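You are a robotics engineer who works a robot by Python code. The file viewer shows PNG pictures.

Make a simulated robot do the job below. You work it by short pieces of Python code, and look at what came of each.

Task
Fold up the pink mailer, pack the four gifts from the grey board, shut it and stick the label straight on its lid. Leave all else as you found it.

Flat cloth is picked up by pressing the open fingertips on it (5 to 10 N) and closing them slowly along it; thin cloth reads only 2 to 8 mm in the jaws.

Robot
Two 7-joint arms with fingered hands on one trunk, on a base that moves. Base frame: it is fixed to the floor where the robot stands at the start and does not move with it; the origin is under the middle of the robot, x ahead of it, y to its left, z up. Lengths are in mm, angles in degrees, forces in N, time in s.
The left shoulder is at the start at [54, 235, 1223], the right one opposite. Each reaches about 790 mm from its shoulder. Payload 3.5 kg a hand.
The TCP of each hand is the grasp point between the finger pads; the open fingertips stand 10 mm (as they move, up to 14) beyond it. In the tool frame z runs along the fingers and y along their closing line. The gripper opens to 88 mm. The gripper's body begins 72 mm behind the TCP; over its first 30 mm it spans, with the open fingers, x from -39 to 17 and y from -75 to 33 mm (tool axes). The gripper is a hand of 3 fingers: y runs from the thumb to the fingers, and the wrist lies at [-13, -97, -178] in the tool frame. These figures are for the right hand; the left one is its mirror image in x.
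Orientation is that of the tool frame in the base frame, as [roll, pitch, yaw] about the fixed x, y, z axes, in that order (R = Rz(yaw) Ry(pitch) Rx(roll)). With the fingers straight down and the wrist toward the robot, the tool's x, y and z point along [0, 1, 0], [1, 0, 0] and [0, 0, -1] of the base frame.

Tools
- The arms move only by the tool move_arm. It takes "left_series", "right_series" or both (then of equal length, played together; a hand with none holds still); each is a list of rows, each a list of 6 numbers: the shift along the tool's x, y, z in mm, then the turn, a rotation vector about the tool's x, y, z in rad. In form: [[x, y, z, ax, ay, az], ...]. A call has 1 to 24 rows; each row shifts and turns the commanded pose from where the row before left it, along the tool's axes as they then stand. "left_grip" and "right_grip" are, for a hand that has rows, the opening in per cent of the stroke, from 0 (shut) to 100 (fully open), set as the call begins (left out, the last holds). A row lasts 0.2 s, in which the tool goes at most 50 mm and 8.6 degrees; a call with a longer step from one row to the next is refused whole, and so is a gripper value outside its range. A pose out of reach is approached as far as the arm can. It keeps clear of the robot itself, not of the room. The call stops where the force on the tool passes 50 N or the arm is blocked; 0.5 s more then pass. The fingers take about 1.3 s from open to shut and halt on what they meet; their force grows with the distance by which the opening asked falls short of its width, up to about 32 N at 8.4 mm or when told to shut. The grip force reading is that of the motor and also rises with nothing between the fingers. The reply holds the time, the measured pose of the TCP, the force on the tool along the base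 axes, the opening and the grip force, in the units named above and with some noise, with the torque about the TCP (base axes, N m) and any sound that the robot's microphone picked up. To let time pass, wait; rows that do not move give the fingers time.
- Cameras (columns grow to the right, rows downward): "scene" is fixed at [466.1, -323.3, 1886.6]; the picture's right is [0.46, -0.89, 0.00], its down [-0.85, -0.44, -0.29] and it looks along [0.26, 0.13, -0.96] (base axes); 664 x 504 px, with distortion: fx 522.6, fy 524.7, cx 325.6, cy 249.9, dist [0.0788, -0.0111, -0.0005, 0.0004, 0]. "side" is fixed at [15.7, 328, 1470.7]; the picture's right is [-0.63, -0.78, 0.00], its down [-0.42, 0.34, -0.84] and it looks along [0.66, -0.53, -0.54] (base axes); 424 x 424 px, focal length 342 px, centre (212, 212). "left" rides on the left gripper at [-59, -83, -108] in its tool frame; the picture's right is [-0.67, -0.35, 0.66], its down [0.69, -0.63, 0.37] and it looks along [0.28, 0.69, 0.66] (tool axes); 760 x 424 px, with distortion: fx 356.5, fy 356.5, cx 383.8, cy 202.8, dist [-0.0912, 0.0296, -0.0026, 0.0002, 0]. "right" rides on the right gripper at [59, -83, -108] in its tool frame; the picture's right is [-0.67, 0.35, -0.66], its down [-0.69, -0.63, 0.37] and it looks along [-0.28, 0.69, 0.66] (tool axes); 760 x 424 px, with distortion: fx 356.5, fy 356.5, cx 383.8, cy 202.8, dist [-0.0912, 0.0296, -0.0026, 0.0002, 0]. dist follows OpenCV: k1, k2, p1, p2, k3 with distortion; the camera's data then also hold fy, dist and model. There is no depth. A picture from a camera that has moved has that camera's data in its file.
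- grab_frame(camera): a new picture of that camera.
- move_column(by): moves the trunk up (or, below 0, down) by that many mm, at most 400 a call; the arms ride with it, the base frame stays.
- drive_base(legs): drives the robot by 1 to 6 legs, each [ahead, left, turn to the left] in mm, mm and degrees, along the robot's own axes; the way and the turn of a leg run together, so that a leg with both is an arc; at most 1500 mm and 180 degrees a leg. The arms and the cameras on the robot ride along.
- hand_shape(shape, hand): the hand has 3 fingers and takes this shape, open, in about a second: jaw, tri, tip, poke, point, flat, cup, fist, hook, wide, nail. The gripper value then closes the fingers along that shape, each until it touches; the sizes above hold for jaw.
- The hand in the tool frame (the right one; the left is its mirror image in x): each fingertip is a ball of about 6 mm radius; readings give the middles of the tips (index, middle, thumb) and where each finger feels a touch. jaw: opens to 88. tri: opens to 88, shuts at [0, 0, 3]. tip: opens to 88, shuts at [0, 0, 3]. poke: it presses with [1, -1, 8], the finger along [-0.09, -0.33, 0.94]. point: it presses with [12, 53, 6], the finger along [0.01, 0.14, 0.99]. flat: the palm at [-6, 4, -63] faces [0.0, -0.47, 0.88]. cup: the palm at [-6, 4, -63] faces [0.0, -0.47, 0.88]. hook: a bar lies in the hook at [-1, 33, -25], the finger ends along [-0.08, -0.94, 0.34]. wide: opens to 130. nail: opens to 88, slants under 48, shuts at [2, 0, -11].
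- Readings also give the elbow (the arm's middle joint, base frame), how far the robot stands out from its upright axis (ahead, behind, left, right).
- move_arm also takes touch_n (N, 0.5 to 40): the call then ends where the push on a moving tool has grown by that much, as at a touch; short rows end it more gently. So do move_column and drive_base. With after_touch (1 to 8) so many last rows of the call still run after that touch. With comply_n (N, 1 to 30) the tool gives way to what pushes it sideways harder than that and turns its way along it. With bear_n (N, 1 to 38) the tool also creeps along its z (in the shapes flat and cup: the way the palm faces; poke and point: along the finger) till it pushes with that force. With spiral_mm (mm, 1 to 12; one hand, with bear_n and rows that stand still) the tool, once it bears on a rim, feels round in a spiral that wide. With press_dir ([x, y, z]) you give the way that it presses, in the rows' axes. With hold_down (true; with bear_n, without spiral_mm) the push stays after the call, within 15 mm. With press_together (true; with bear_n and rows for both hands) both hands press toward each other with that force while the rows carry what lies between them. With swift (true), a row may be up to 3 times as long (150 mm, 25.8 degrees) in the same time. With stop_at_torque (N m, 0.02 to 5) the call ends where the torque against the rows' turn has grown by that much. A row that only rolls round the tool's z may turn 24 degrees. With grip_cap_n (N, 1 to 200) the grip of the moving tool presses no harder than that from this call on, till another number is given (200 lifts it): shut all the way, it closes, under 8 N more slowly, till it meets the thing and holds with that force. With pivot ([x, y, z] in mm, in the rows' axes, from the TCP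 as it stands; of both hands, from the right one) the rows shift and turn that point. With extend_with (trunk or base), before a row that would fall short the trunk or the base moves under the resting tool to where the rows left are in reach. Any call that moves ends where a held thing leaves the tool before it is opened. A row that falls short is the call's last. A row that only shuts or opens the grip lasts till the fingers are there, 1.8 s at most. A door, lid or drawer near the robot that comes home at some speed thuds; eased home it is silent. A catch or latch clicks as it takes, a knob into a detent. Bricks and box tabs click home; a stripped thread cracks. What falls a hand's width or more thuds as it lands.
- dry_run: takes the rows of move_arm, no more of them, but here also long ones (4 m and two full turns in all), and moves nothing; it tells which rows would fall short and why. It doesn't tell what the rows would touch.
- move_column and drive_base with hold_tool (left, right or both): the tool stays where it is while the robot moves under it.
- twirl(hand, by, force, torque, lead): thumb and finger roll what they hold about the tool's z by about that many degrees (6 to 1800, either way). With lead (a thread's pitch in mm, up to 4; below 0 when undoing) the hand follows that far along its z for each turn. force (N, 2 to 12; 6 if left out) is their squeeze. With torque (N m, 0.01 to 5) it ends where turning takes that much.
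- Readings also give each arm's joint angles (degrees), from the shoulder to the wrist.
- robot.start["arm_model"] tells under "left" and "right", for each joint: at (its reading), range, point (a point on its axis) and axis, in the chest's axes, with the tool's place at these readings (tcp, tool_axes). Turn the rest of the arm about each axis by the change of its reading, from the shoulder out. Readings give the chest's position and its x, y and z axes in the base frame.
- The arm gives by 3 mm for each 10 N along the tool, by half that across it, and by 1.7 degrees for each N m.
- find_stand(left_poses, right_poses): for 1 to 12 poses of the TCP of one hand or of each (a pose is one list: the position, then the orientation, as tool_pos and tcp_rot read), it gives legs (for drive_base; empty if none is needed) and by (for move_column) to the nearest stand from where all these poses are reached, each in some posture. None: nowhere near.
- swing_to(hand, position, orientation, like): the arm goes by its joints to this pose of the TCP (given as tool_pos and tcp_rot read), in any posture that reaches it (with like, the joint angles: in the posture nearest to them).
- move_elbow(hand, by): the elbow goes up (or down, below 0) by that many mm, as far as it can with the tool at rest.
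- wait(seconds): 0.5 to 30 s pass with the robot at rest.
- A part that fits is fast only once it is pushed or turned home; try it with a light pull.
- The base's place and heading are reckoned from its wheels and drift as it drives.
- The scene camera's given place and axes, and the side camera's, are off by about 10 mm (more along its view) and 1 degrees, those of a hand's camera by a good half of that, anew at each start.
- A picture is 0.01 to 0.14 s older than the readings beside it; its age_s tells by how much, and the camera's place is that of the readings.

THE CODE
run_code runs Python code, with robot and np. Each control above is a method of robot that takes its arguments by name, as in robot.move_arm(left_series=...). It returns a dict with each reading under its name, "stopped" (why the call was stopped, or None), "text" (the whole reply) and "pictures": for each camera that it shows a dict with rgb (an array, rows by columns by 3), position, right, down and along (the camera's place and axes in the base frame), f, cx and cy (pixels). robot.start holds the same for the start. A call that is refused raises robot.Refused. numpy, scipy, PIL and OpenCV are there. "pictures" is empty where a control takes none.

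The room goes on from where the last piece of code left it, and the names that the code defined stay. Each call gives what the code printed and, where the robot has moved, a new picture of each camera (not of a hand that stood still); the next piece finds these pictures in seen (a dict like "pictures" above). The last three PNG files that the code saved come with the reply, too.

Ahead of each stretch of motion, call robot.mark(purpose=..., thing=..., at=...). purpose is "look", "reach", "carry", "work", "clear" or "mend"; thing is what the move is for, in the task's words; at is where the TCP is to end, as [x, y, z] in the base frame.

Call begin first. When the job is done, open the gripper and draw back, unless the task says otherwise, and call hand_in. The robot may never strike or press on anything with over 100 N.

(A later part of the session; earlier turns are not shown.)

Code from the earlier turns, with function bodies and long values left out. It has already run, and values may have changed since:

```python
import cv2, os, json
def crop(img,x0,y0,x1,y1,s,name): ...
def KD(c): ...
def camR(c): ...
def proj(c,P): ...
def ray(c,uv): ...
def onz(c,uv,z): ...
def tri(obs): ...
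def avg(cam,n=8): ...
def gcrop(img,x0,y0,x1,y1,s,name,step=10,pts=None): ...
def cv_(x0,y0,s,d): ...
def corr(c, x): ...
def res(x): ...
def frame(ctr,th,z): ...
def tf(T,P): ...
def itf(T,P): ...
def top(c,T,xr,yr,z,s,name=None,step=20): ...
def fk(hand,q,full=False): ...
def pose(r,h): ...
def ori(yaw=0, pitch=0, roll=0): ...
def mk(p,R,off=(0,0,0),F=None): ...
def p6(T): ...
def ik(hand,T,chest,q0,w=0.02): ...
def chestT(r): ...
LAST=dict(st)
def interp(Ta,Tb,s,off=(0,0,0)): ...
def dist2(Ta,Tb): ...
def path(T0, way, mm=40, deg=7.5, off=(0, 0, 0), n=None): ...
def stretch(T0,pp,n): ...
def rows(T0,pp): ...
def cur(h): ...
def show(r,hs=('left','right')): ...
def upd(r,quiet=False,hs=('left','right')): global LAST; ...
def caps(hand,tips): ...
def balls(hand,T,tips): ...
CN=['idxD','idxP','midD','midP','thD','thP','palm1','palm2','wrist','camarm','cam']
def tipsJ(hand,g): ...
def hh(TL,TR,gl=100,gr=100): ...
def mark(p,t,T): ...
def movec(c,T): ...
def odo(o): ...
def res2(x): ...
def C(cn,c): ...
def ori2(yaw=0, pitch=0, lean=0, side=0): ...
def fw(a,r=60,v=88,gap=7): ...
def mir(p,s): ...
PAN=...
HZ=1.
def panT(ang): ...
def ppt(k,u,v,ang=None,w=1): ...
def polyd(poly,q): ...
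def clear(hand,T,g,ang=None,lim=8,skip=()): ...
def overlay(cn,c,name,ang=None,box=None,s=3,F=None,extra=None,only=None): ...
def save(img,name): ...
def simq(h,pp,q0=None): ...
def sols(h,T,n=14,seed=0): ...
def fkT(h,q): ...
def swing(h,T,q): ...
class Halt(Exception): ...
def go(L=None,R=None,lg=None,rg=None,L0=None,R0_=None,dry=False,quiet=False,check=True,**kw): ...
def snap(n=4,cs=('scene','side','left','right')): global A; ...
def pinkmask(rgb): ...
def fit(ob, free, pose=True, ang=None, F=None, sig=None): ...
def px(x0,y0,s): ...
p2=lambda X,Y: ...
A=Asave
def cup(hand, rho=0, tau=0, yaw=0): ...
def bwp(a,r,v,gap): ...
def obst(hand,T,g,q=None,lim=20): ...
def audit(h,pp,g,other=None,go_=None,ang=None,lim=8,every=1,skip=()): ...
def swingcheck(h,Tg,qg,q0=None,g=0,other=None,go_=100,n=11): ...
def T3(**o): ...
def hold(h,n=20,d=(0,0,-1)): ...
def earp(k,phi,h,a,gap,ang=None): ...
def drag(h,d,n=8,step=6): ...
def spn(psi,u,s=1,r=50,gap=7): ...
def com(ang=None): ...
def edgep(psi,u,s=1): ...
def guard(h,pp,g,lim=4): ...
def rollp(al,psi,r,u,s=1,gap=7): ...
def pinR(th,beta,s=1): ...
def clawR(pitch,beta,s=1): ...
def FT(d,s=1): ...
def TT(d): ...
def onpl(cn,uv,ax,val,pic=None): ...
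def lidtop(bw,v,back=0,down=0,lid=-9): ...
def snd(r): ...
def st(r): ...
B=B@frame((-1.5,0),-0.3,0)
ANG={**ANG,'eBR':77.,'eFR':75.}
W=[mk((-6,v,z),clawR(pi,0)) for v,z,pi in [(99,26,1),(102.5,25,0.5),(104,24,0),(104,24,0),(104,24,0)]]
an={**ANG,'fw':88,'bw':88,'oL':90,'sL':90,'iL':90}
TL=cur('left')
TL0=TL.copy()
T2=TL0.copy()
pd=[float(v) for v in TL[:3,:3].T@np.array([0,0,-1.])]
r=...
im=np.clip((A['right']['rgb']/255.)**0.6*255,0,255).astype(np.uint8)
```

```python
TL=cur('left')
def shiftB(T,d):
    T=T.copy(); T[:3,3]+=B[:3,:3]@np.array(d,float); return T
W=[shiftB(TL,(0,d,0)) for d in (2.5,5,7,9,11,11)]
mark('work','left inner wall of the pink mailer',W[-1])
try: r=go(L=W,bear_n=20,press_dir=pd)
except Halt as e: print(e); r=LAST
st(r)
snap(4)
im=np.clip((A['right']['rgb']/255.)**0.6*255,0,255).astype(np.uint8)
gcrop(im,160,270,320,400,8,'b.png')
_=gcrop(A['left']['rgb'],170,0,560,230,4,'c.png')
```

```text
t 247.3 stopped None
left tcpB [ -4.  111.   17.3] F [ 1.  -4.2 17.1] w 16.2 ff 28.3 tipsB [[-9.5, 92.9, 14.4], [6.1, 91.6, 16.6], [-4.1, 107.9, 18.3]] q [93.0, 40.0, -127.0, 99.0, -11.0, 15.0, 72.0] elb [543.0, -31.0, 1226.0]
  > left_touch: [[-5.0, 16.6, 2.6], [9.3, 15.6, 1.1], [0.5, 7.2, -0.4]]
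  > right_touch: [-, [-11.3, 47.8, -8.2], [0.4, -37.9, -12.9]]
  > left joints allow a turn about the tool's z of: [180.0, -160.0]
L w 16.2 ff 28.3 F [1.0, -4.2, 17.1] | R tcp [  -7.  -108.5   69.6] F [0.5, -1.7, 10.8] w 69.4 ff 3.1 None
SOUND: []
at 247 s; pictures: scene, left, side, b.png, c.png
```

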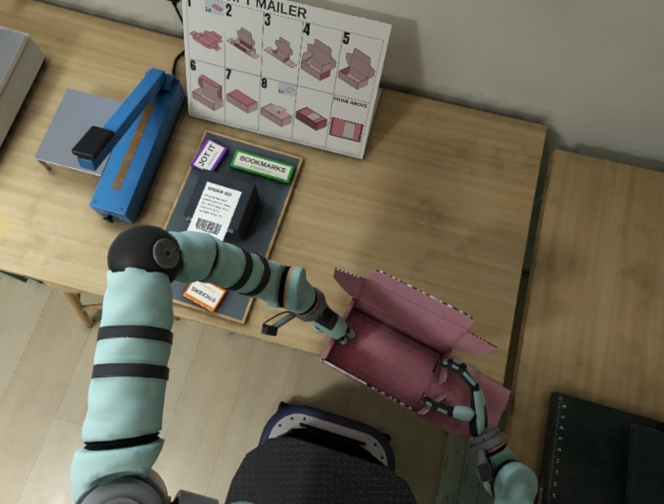

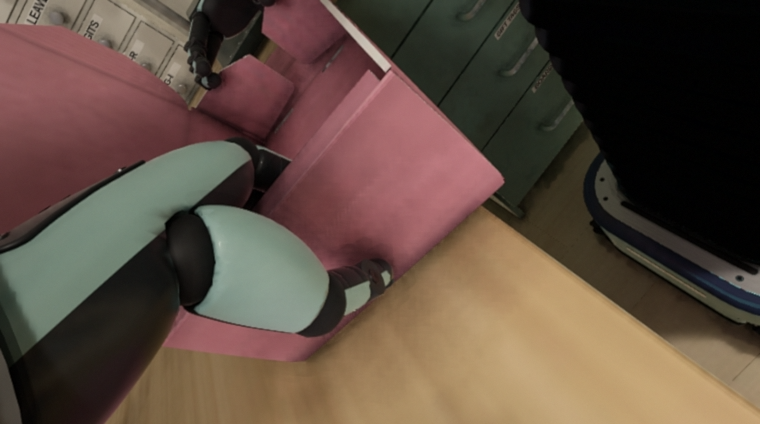

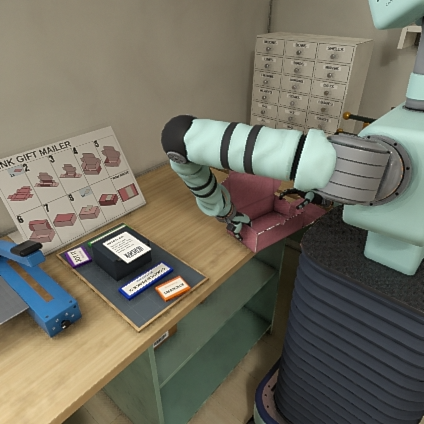

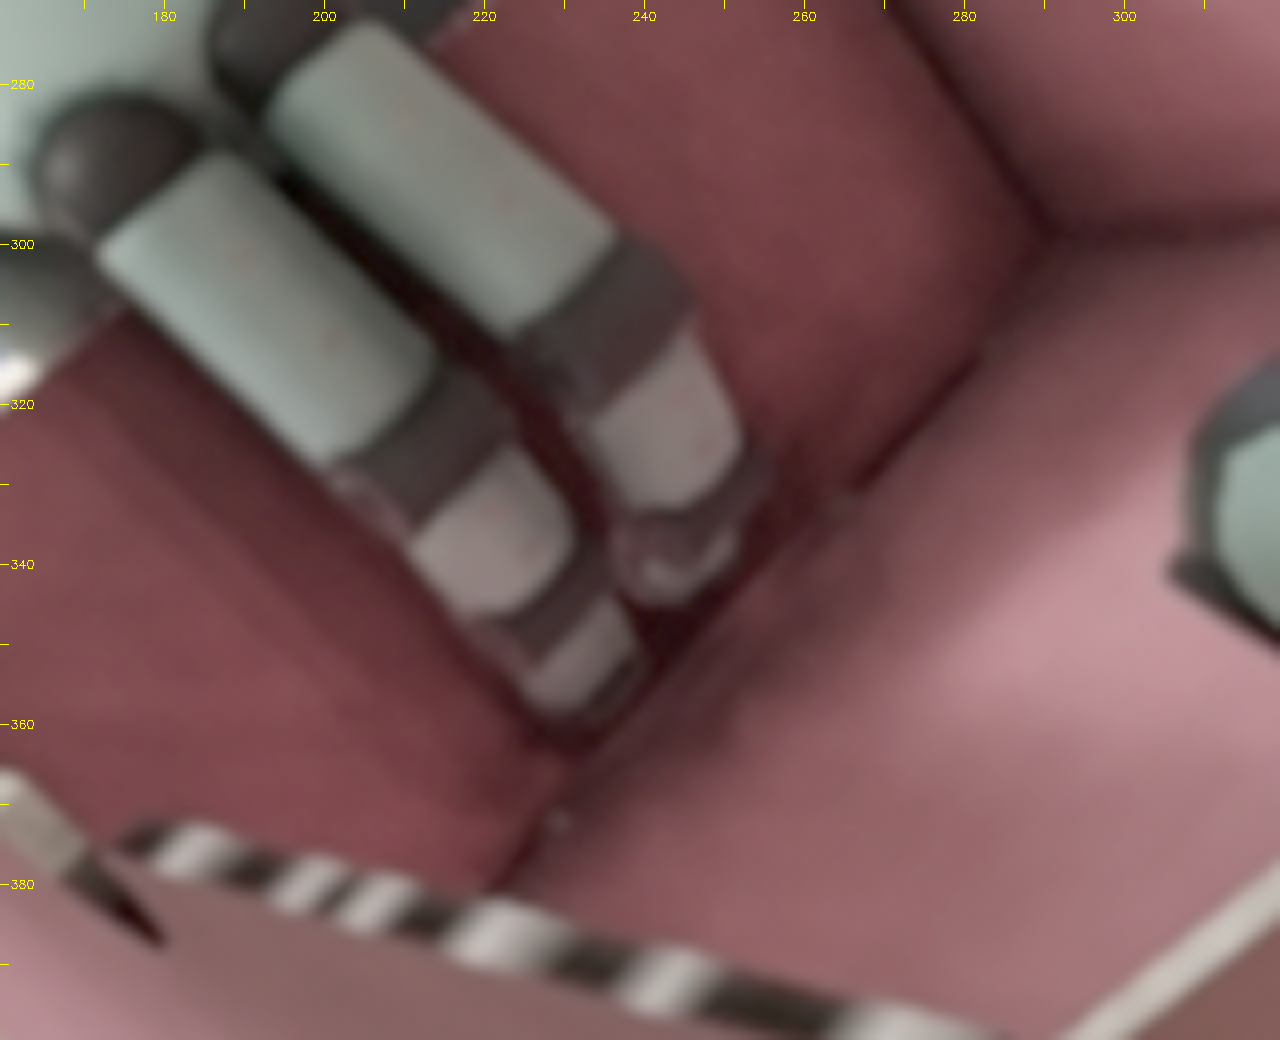

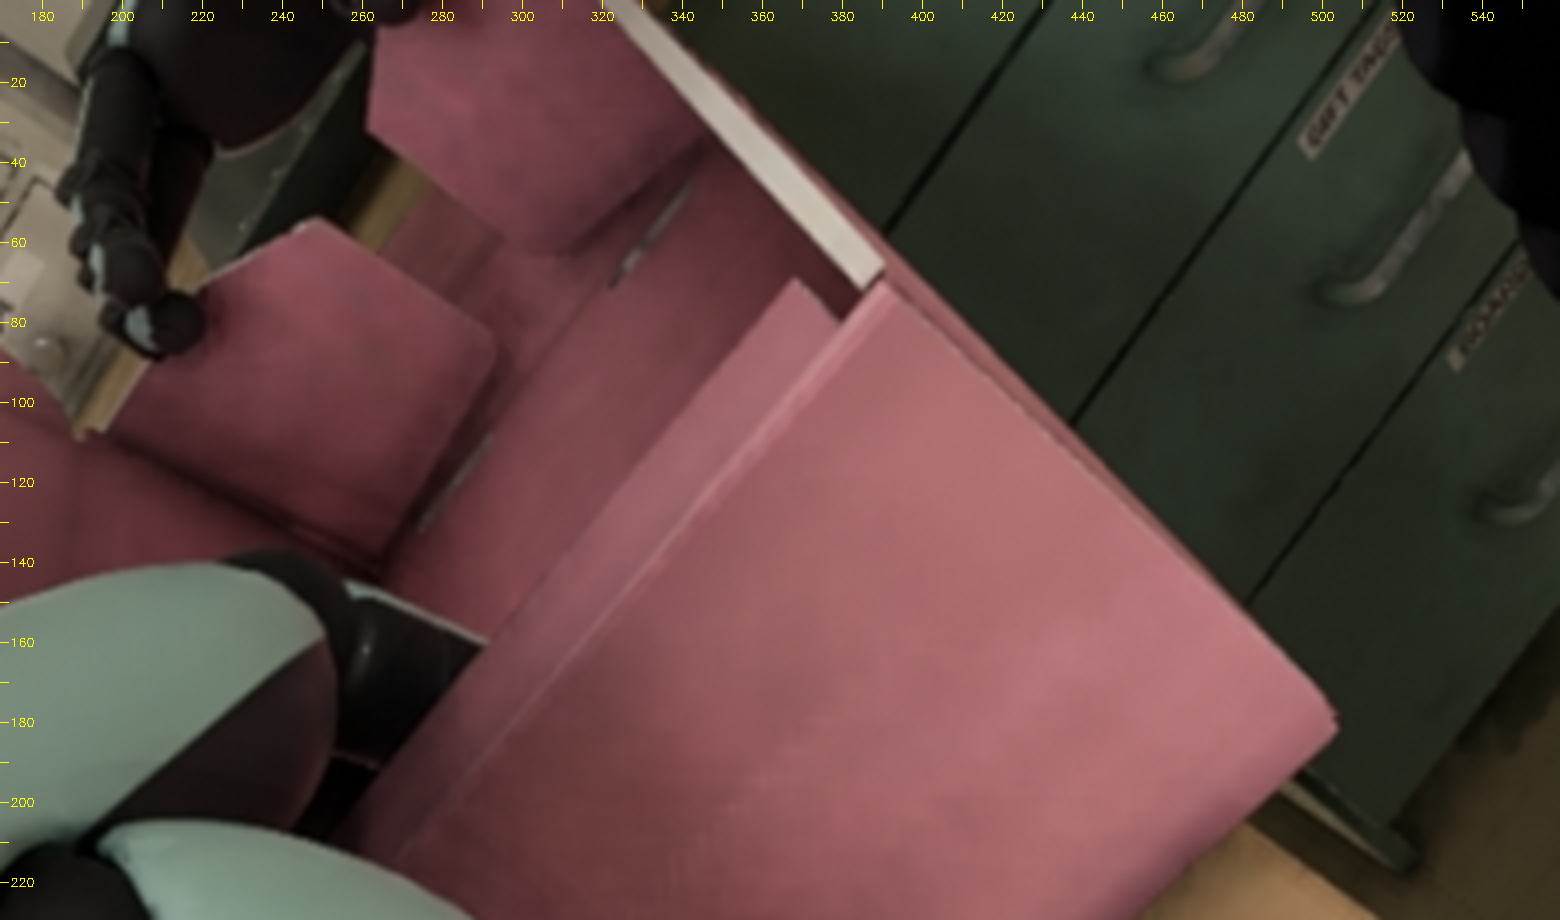

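```python
import inspect
print(PAN, HZ)
snap(4)
gcrop(A['scene']['rgb'],0,0,664,504,2,'a.png',20)
gcrop(A['side']['rgb'],0,0,424,424,2,'b.png',20)
im=np.vstack([A['left']['rgb'],A['right']['rgb']]); save(cv2.resize(im,None,fx=1.6,fy=1.6,interpolation=cv2.INTER_CUBIC),'c.png')
```

```text
{'floor': (None, None, None, [(-66.5, -107), (66.5, -107), (66.5, 107), (-66.5, 107)]), 'fw': ('floor', (-66.5, 0), (0, 1), [(-66.5, -105), (-66.5, 105), (-135.3, 105), (-135.3, 10), (-128, 7), (-125, 0), (-128, -7), (-135.3, -10), (-135.3, -105)]), 'bw': ('floor', (66.5, 0), (0, -1), [(66.5, -105), (66.5, 105), (135.5, 105), (135.5, -105)]), 'lid': ('bw', (135.5, 0), (0, -1), [(135.5, -97.5), (135.5, 97.5), (264, 97.5), (264, -97.5)]), 'tuck': ('lid', (264, 0), (0, -1), [(264, -93), (264, 93), (310, 93), (320, 88), (326, 76), (326, -76), (320, -88), (310, -93)]), 'eFL': ('fw', (0, 105), (1, 0), [(-69.5, 105), (-69.5, 166.5), (-117.5, 167), (-130.5, 142.5), (-133, 105)]), 'eBL': ('bw', (0, 105), (1, 0), [(69.5, 105), (69.5, 166.5), (117.5, 167), (130.5, 142.5), (133, 105)]), 'oL': ('floor', (0, 107), (1, 0), [(-67, 107), (67, 107), (67, 177), (-67, 177)]), 'sL': ('oL', (0, 177), (1, 0), [(-63, 177), (63, 177), (63, 183), (-63, 183)]), 'iL': ('sL', (0, 183), (1, 0), [(-63, 183), (63, 183), (60.5, 251), (47, 251), (46, 254), (24, 254), (23, 251), (-23, 251), (-24, 254), (-46, 254), (-47, 251), (-60.5, 251)]), 'wL': ('lid', (0, 97.5), (1, 0), [(137.5, 98), (143, 113), (154, 128), (171, 144), (192, 157), (236, 157), (257, 98)]), 'eFR': ('fw', (0, -105), (-1, 0), [(-69.5, -105), (-69.5, -166.5), (-117.5, -167), (-130.5, -142.5), (-133, -105)]), 'eBR': ('bw', (0, -105), (-1, 0), [(69.5, -105), (69.5, -166.5), (117.5, -167), (130.5, -142.5), (133, -105)]), 'oR': ('floor', (0, -107), (-1, 0), [(-67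, -107), (67, -107), (67, -177), (-67, -177)]), 'sR': ('oR', (0, -177), (-1, 0), [(-63, -177), (63, -177), (63, -183), (-63, -183)]), 'iR': ('sR', (0, -183), (-1, 0), [(-63, -183), (63, -183), (60.5, -251), (47, -251), (46, -254), (24, -254), (23, -251), (-23, -251), (-24, -254), (-46, -254), (-47, -251), (-60.5, -251)]), 'wR': ('lid', (0, -97.5), (-1, 0), [(137.5, -98), (143, -113), (154, -128), (171, -144), (192, -157), (236, -157), (257, -98)])} 1.0
at 247 s; pictures: a.png, b.png, c.png
```

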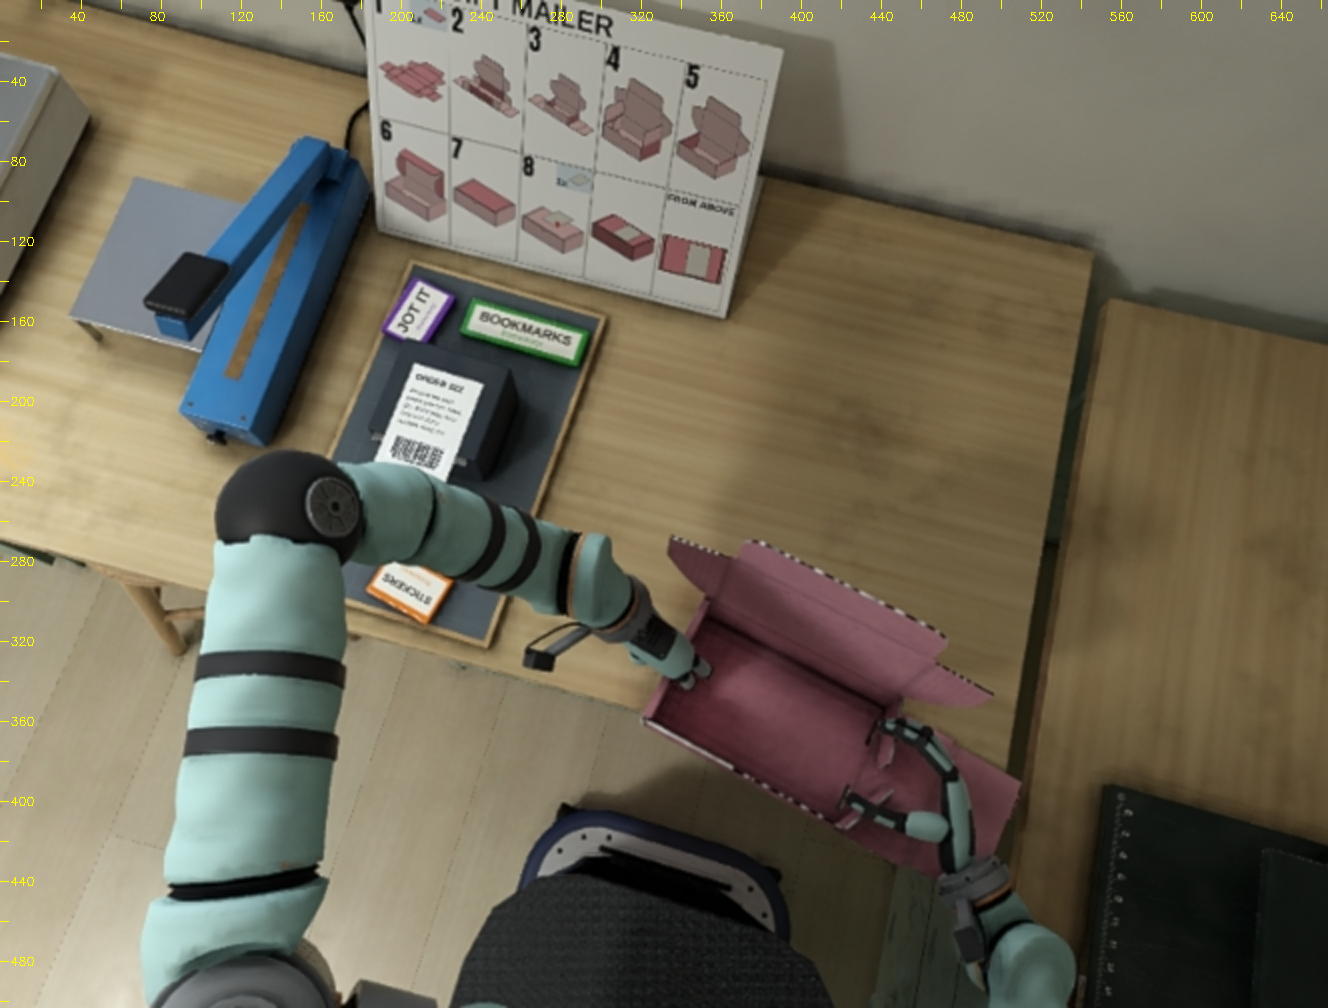

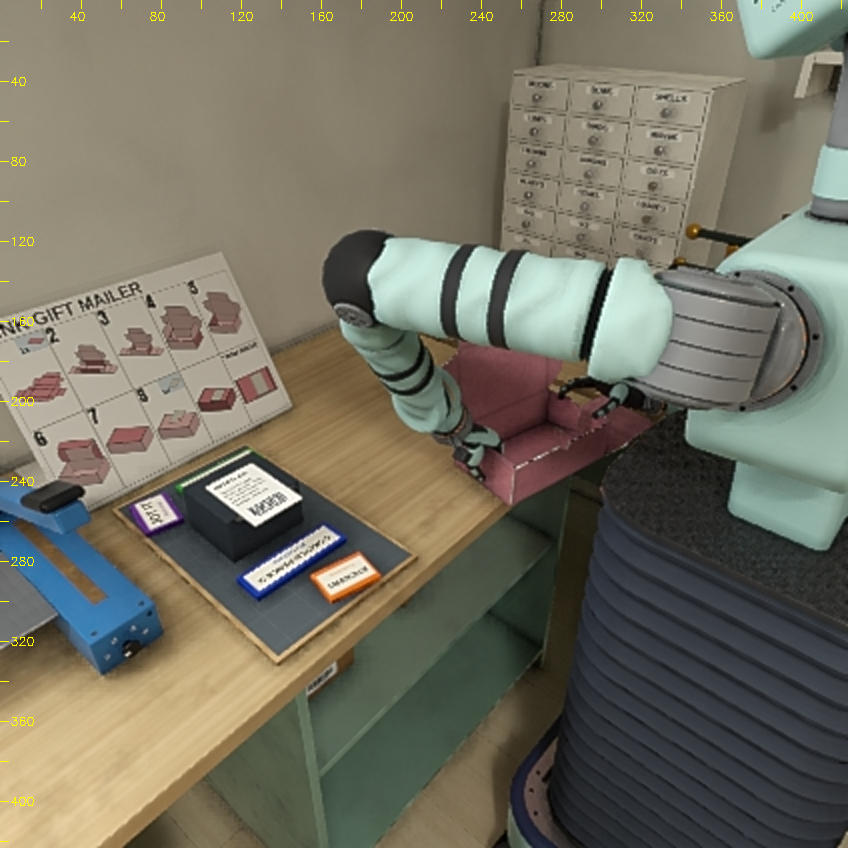

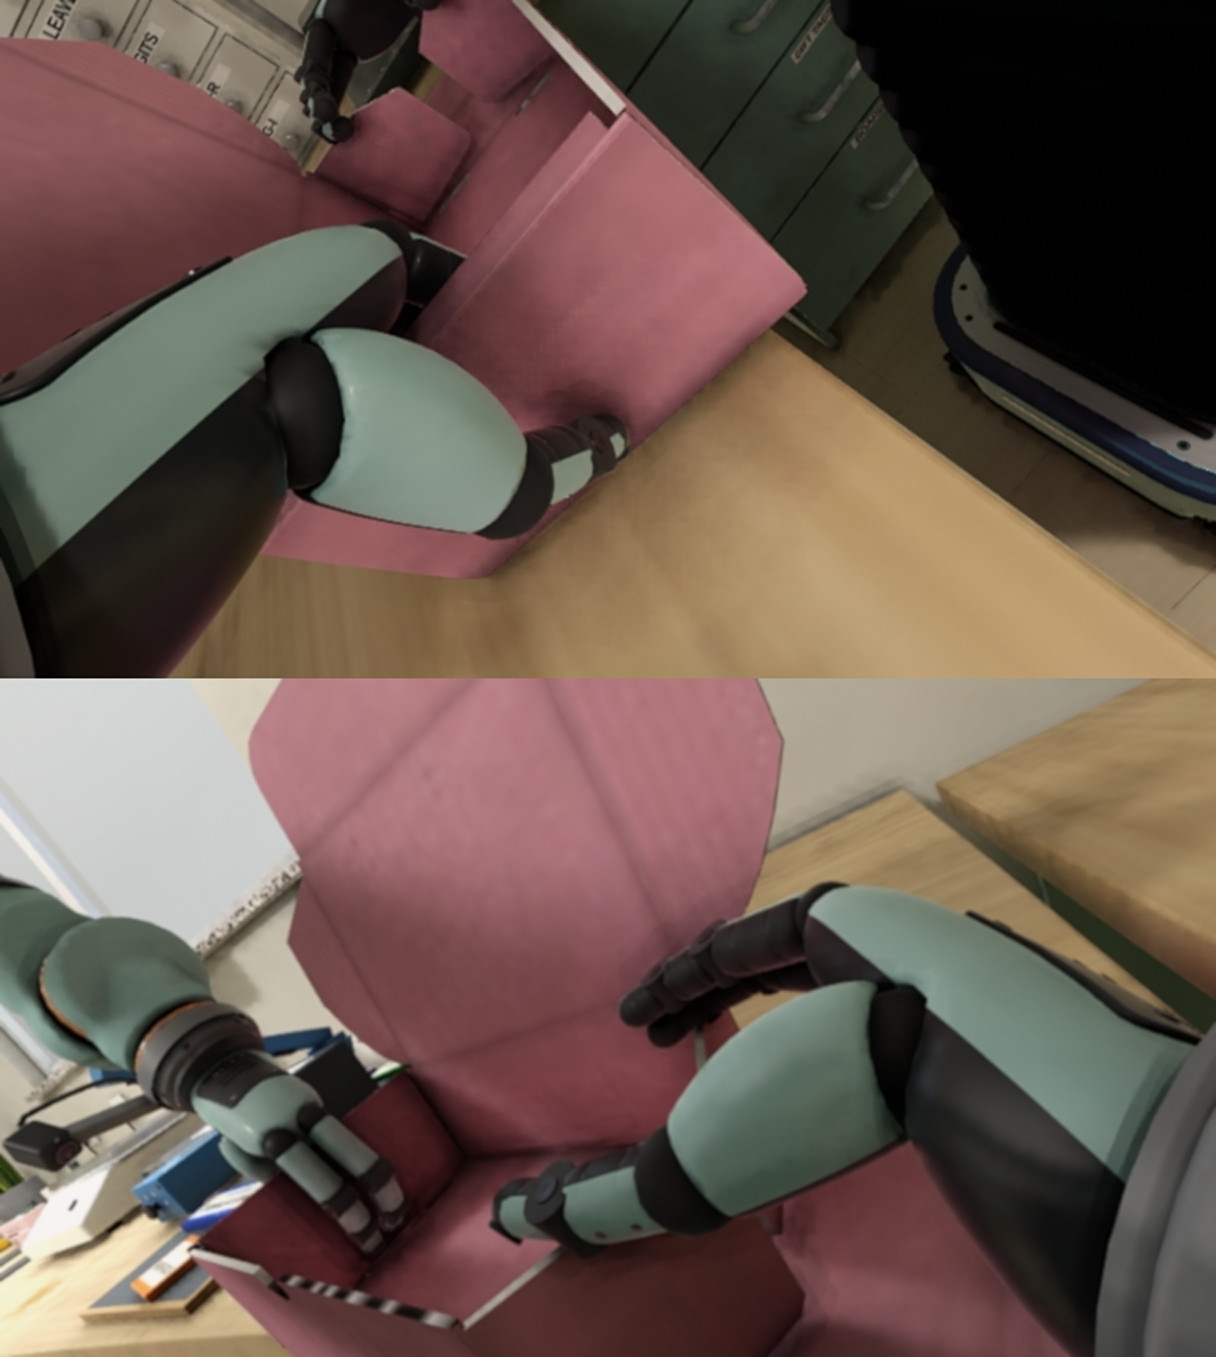

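```python
snap(12,('scene','side','left','right'))
im=A['right']['rgb'].astype(float); g=(255*(im/255)**0.55).clip(0,255).astype(np.uint8)
gcrop(g,110,230,330,410,6,'a.png',10)
gcrop(A['left']['rgb'],240,30,520,270,5,'b.png',10)
gcrop(A['scene']['rgb'],310,260,470,430,7,'c.png',10)
print(LAST['text'])
```

```text
t: 247.3
left_tool_pos: [622.2, -275.3, 817.8]
left_tcp_rot: [179.4, -0.3, 0.1]
left_contact_force: [1.0, -4.2, 17.1]
left_moment: [-0.3, 0.06, 0.04]
left_gripper_width: 16.2
left_finger_force: 28.3
left_shape: jaw
left_fingertips: [[-5.6, 18.0, 3.1], [10.0, 19.4, 1.0], [-0.1, 3.1, -1.0]]
left_touch: [[-5.0, 16.6, 2.6], [9.3, 15.6, 1.1], [0.5, 7.2, -0.4]]
left_joint angles: [93.0, 39.5, -127.1, 99.0, -11.2, 15.3, 71.6]
left_elbow: [543.3, -30.6, 1226.5]
right_tool_pos: [618.3, -494.8, 870.1]
right_tcp_rot: [135.6, -77.5, 134.6]
right_contact_force: [0.5, -1.7, 10.8]
right_moment: [-0.16, 0.01, 0.02]
right_gripper_width: 69.4
right_finger_force: 3.1
right_shape: jaw
right_fingertips: [[5.2, 36.3, 4.5], [-7.2, 40.5, 3.8], [7.8, -35.0, 4.1]]
right_touch: [-, [-11.3, 47.8, -8.2], [0.4, -37.9, -12.9]]
right_joint angles: [-18.3, 28.0, -14.6, 109.4, 134.9, -31.7, -23.4]
right_elbow: [276.0, -786.8, 949.5]
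left joints allow a turn about the tool's z of: [180.0, -160.0]
trunk travel left (down, up): [-284.0, 171.0]
robot x, y, heading: [262.0, -410.5, 10.2]
stands out: [454.0, 261.0, 394.0, 443.0]
chest position: [257.1, -415.1, 1207.5]
chest axes: [[0.9805, 0.1802, -0.0781], [-0.1806, 0.9835, 0.0015], [0.0771, 0.0127, 0.9969]]
at 247 s; pictures: a.png, b.png, c.png
```

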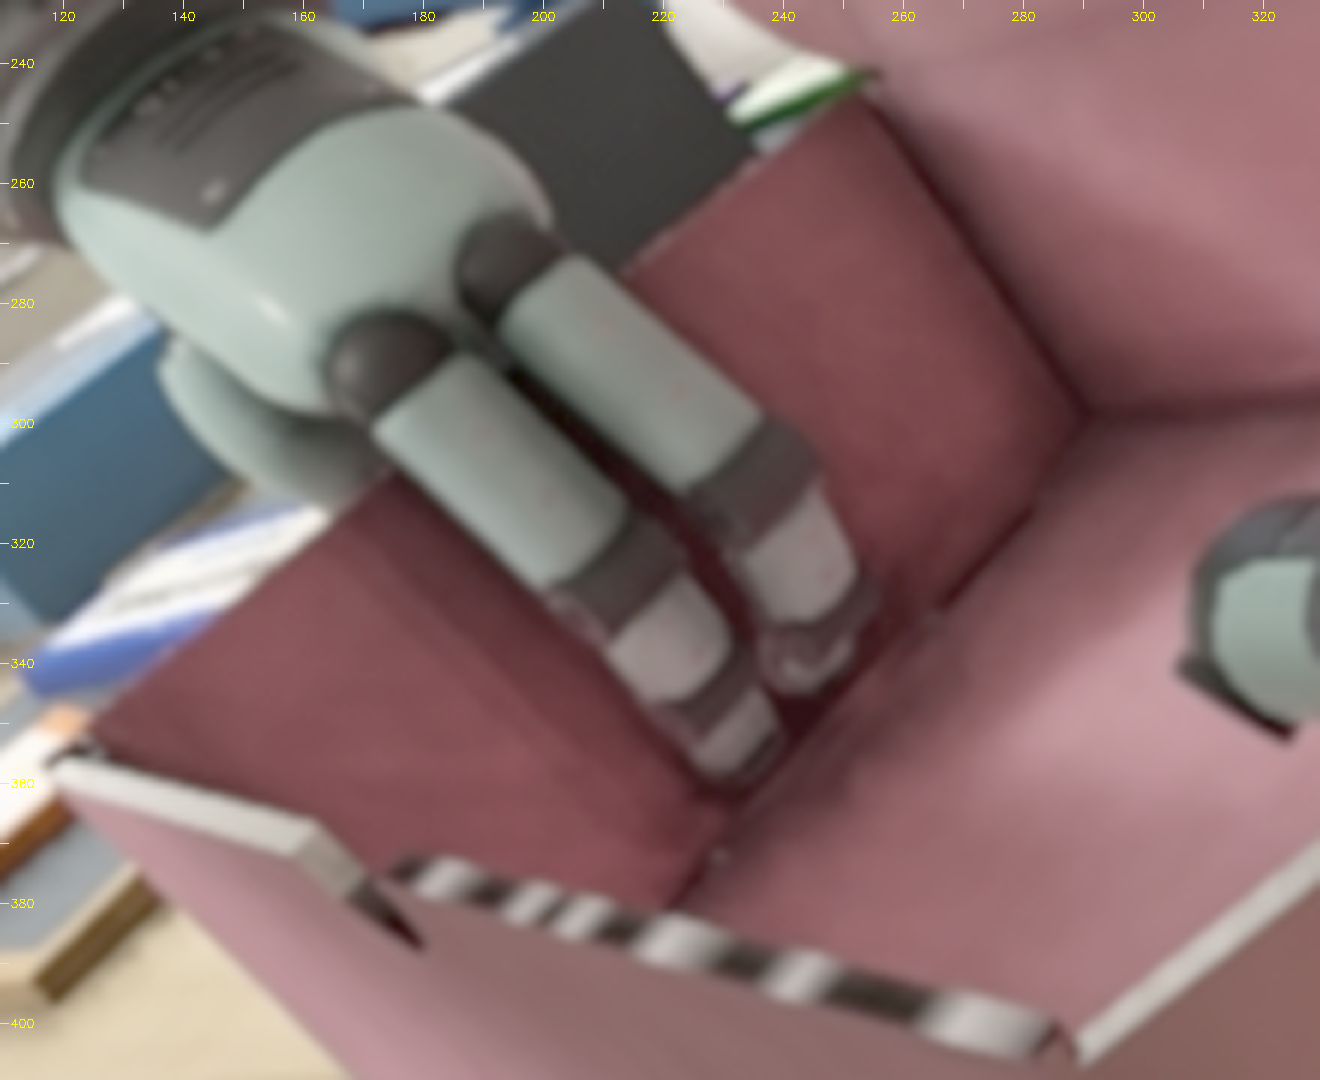

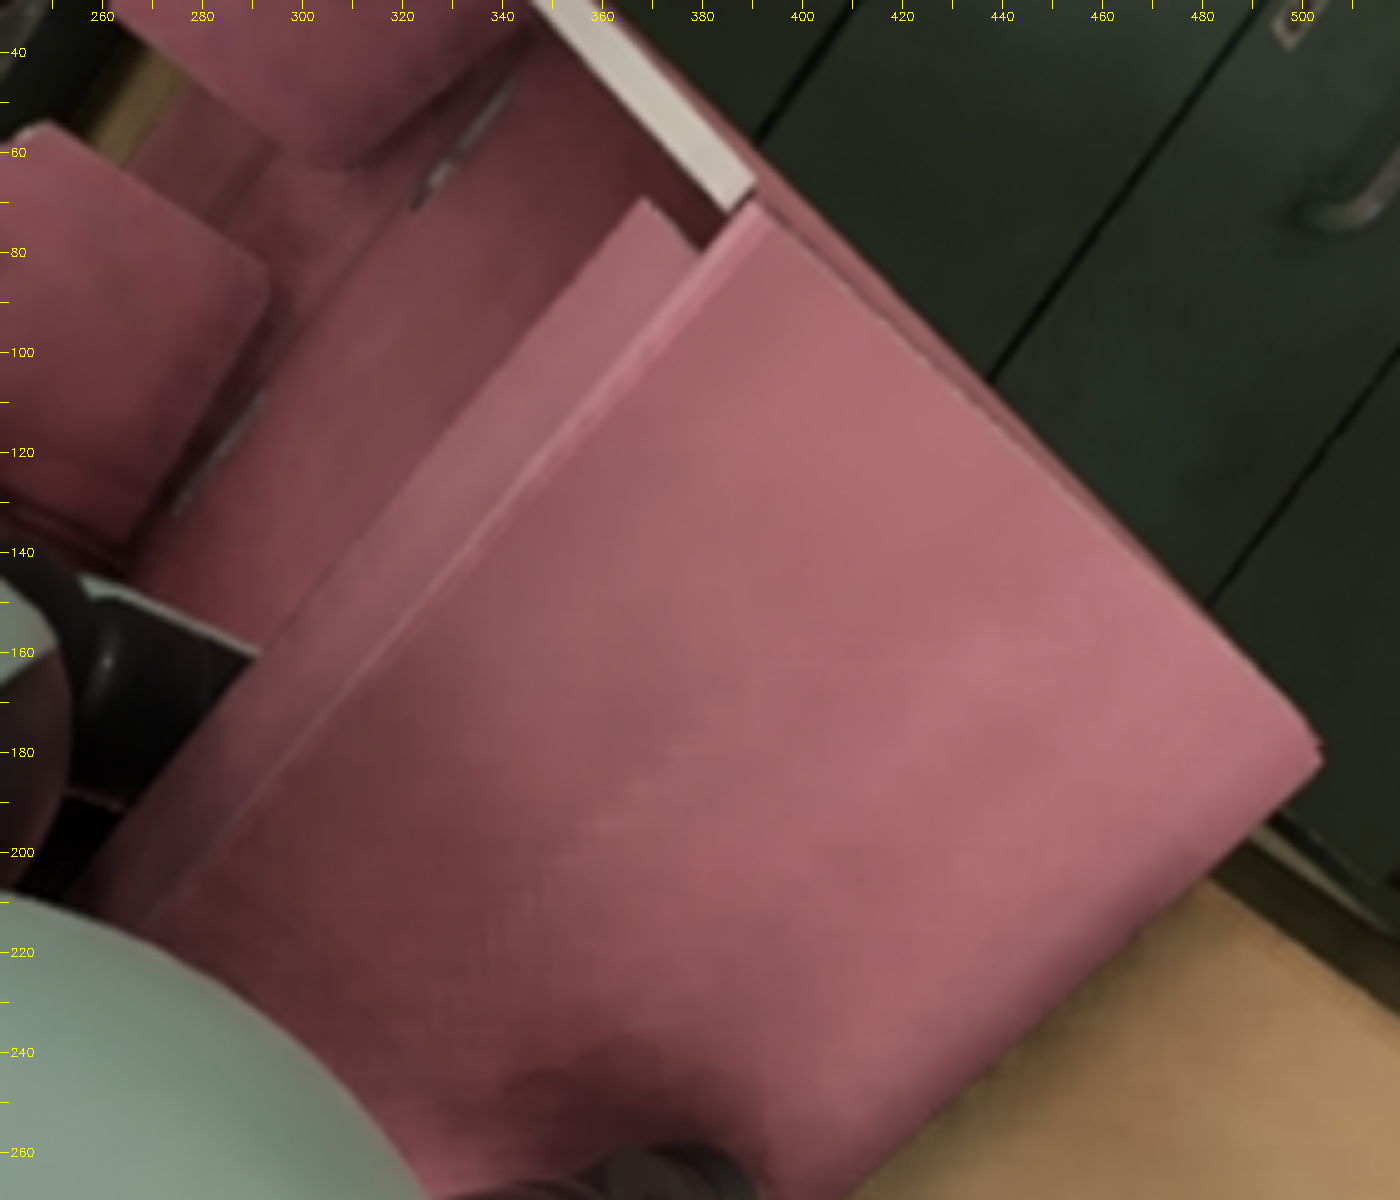

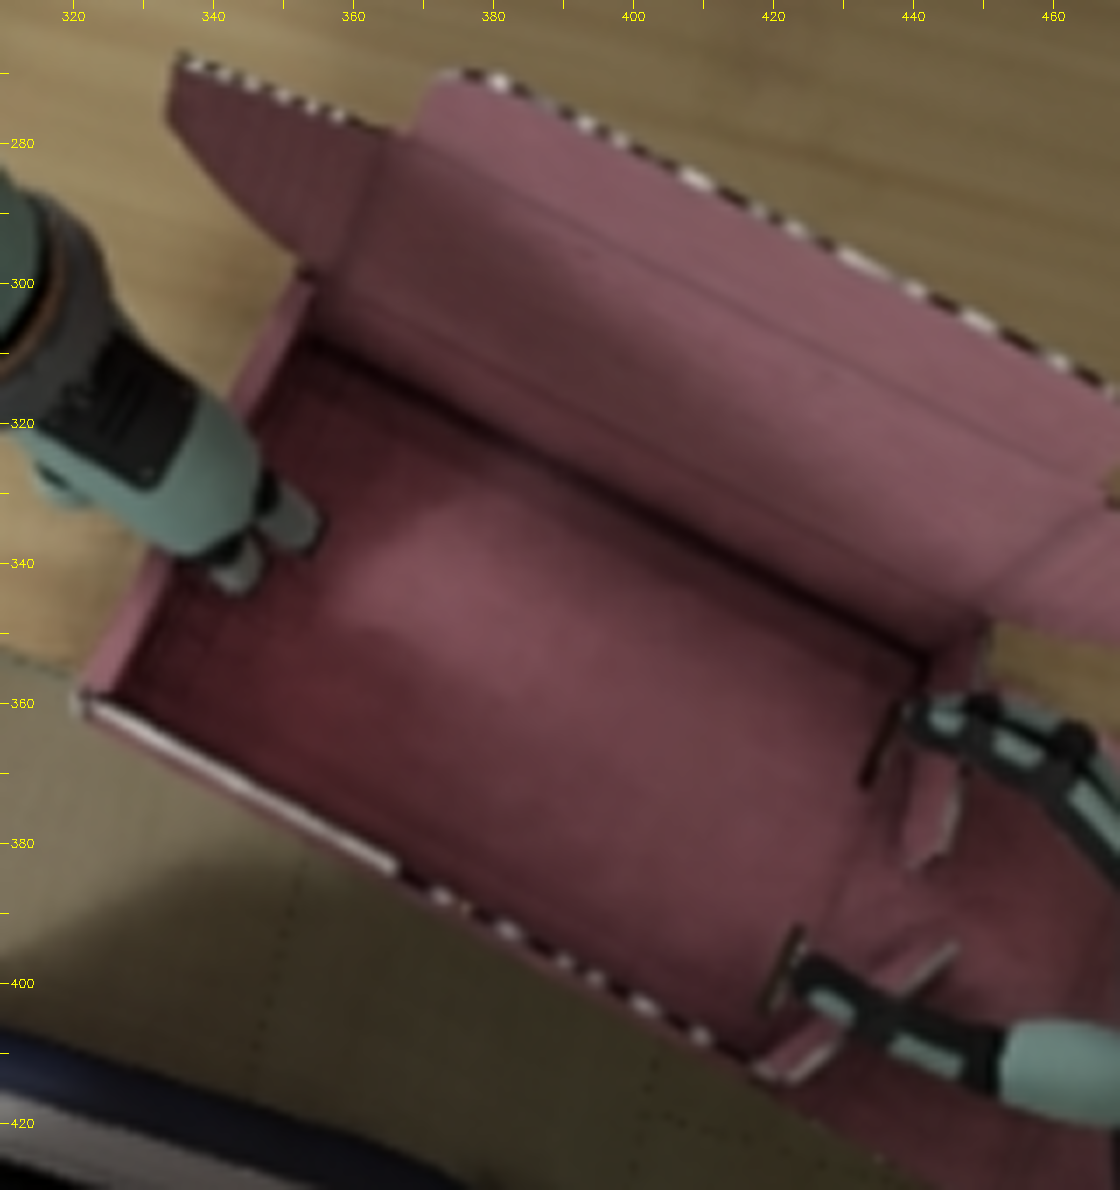

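```python
ANG.update(fw=87,bw=88,oL=90,sL=75,iL=105,lid=-3)
ob=[('left','oL',(-67,177,0),(394,73)),('left','oL',(-67,107,0),(504,181)),('left','oL',(67,107,0),(304,361)),
    ('left','fw',(-135.3,105,0),(390,66)),('left','sL',(-63,183,0),(368,69)),
    ('scene','fw',(-135.3,105,1),(322,360)),('scene','fw',(-135.3,-105,1),(419,412)),
    ('scene','floor',(66.5,-107,2),(443,355)),
    ('scene','floor',(21,-101.5,2),(433,372)),('scene','floor',(-21,-101.5,2),(423.5,392.5)),('scene','floor',(-49,-101.5,2),(418.5,403.5))]
a,F=fit(ob,['fw','oL','sL'])
overlay('left',A['left'],'a.png',ang=a,F=F,box=(200,0,560,380),s=3,only=['oL','sL','fw','floor'])
overlay('scene',A['scene'],'b.png',ang=a,F=F,box=(310,260,520,450),s=6)
overlay('right',A['right'],'c.png',ang=a,F=F,box=(100,0,520,424),s=3)
print(CN)
```

```text
shift [-0.7 -3.8 -1.2] {'fw': np.float64(89.7), 'oL': np.float64(88.6), 'sL': np.float64(69.0)} res [[-0.3, 0.2], [1.4, -0.8], [-0.3, -0.7], [1.1, 0.6], [-0.1, 0.1], [0.2, -1.4], [3.4, 1.6], [1.1, -1.9], [-0.5, 0.0], [0.4, -1.3], [-0.4, 0.7]]
['idxD', 'idxP', 'midD', 'midP', 'thD', 'thP', 'palm1', 'palm2', 'wrist', 'camarm', 'cam']
at 247 s; pictures: a.png, b.png, c.png
```

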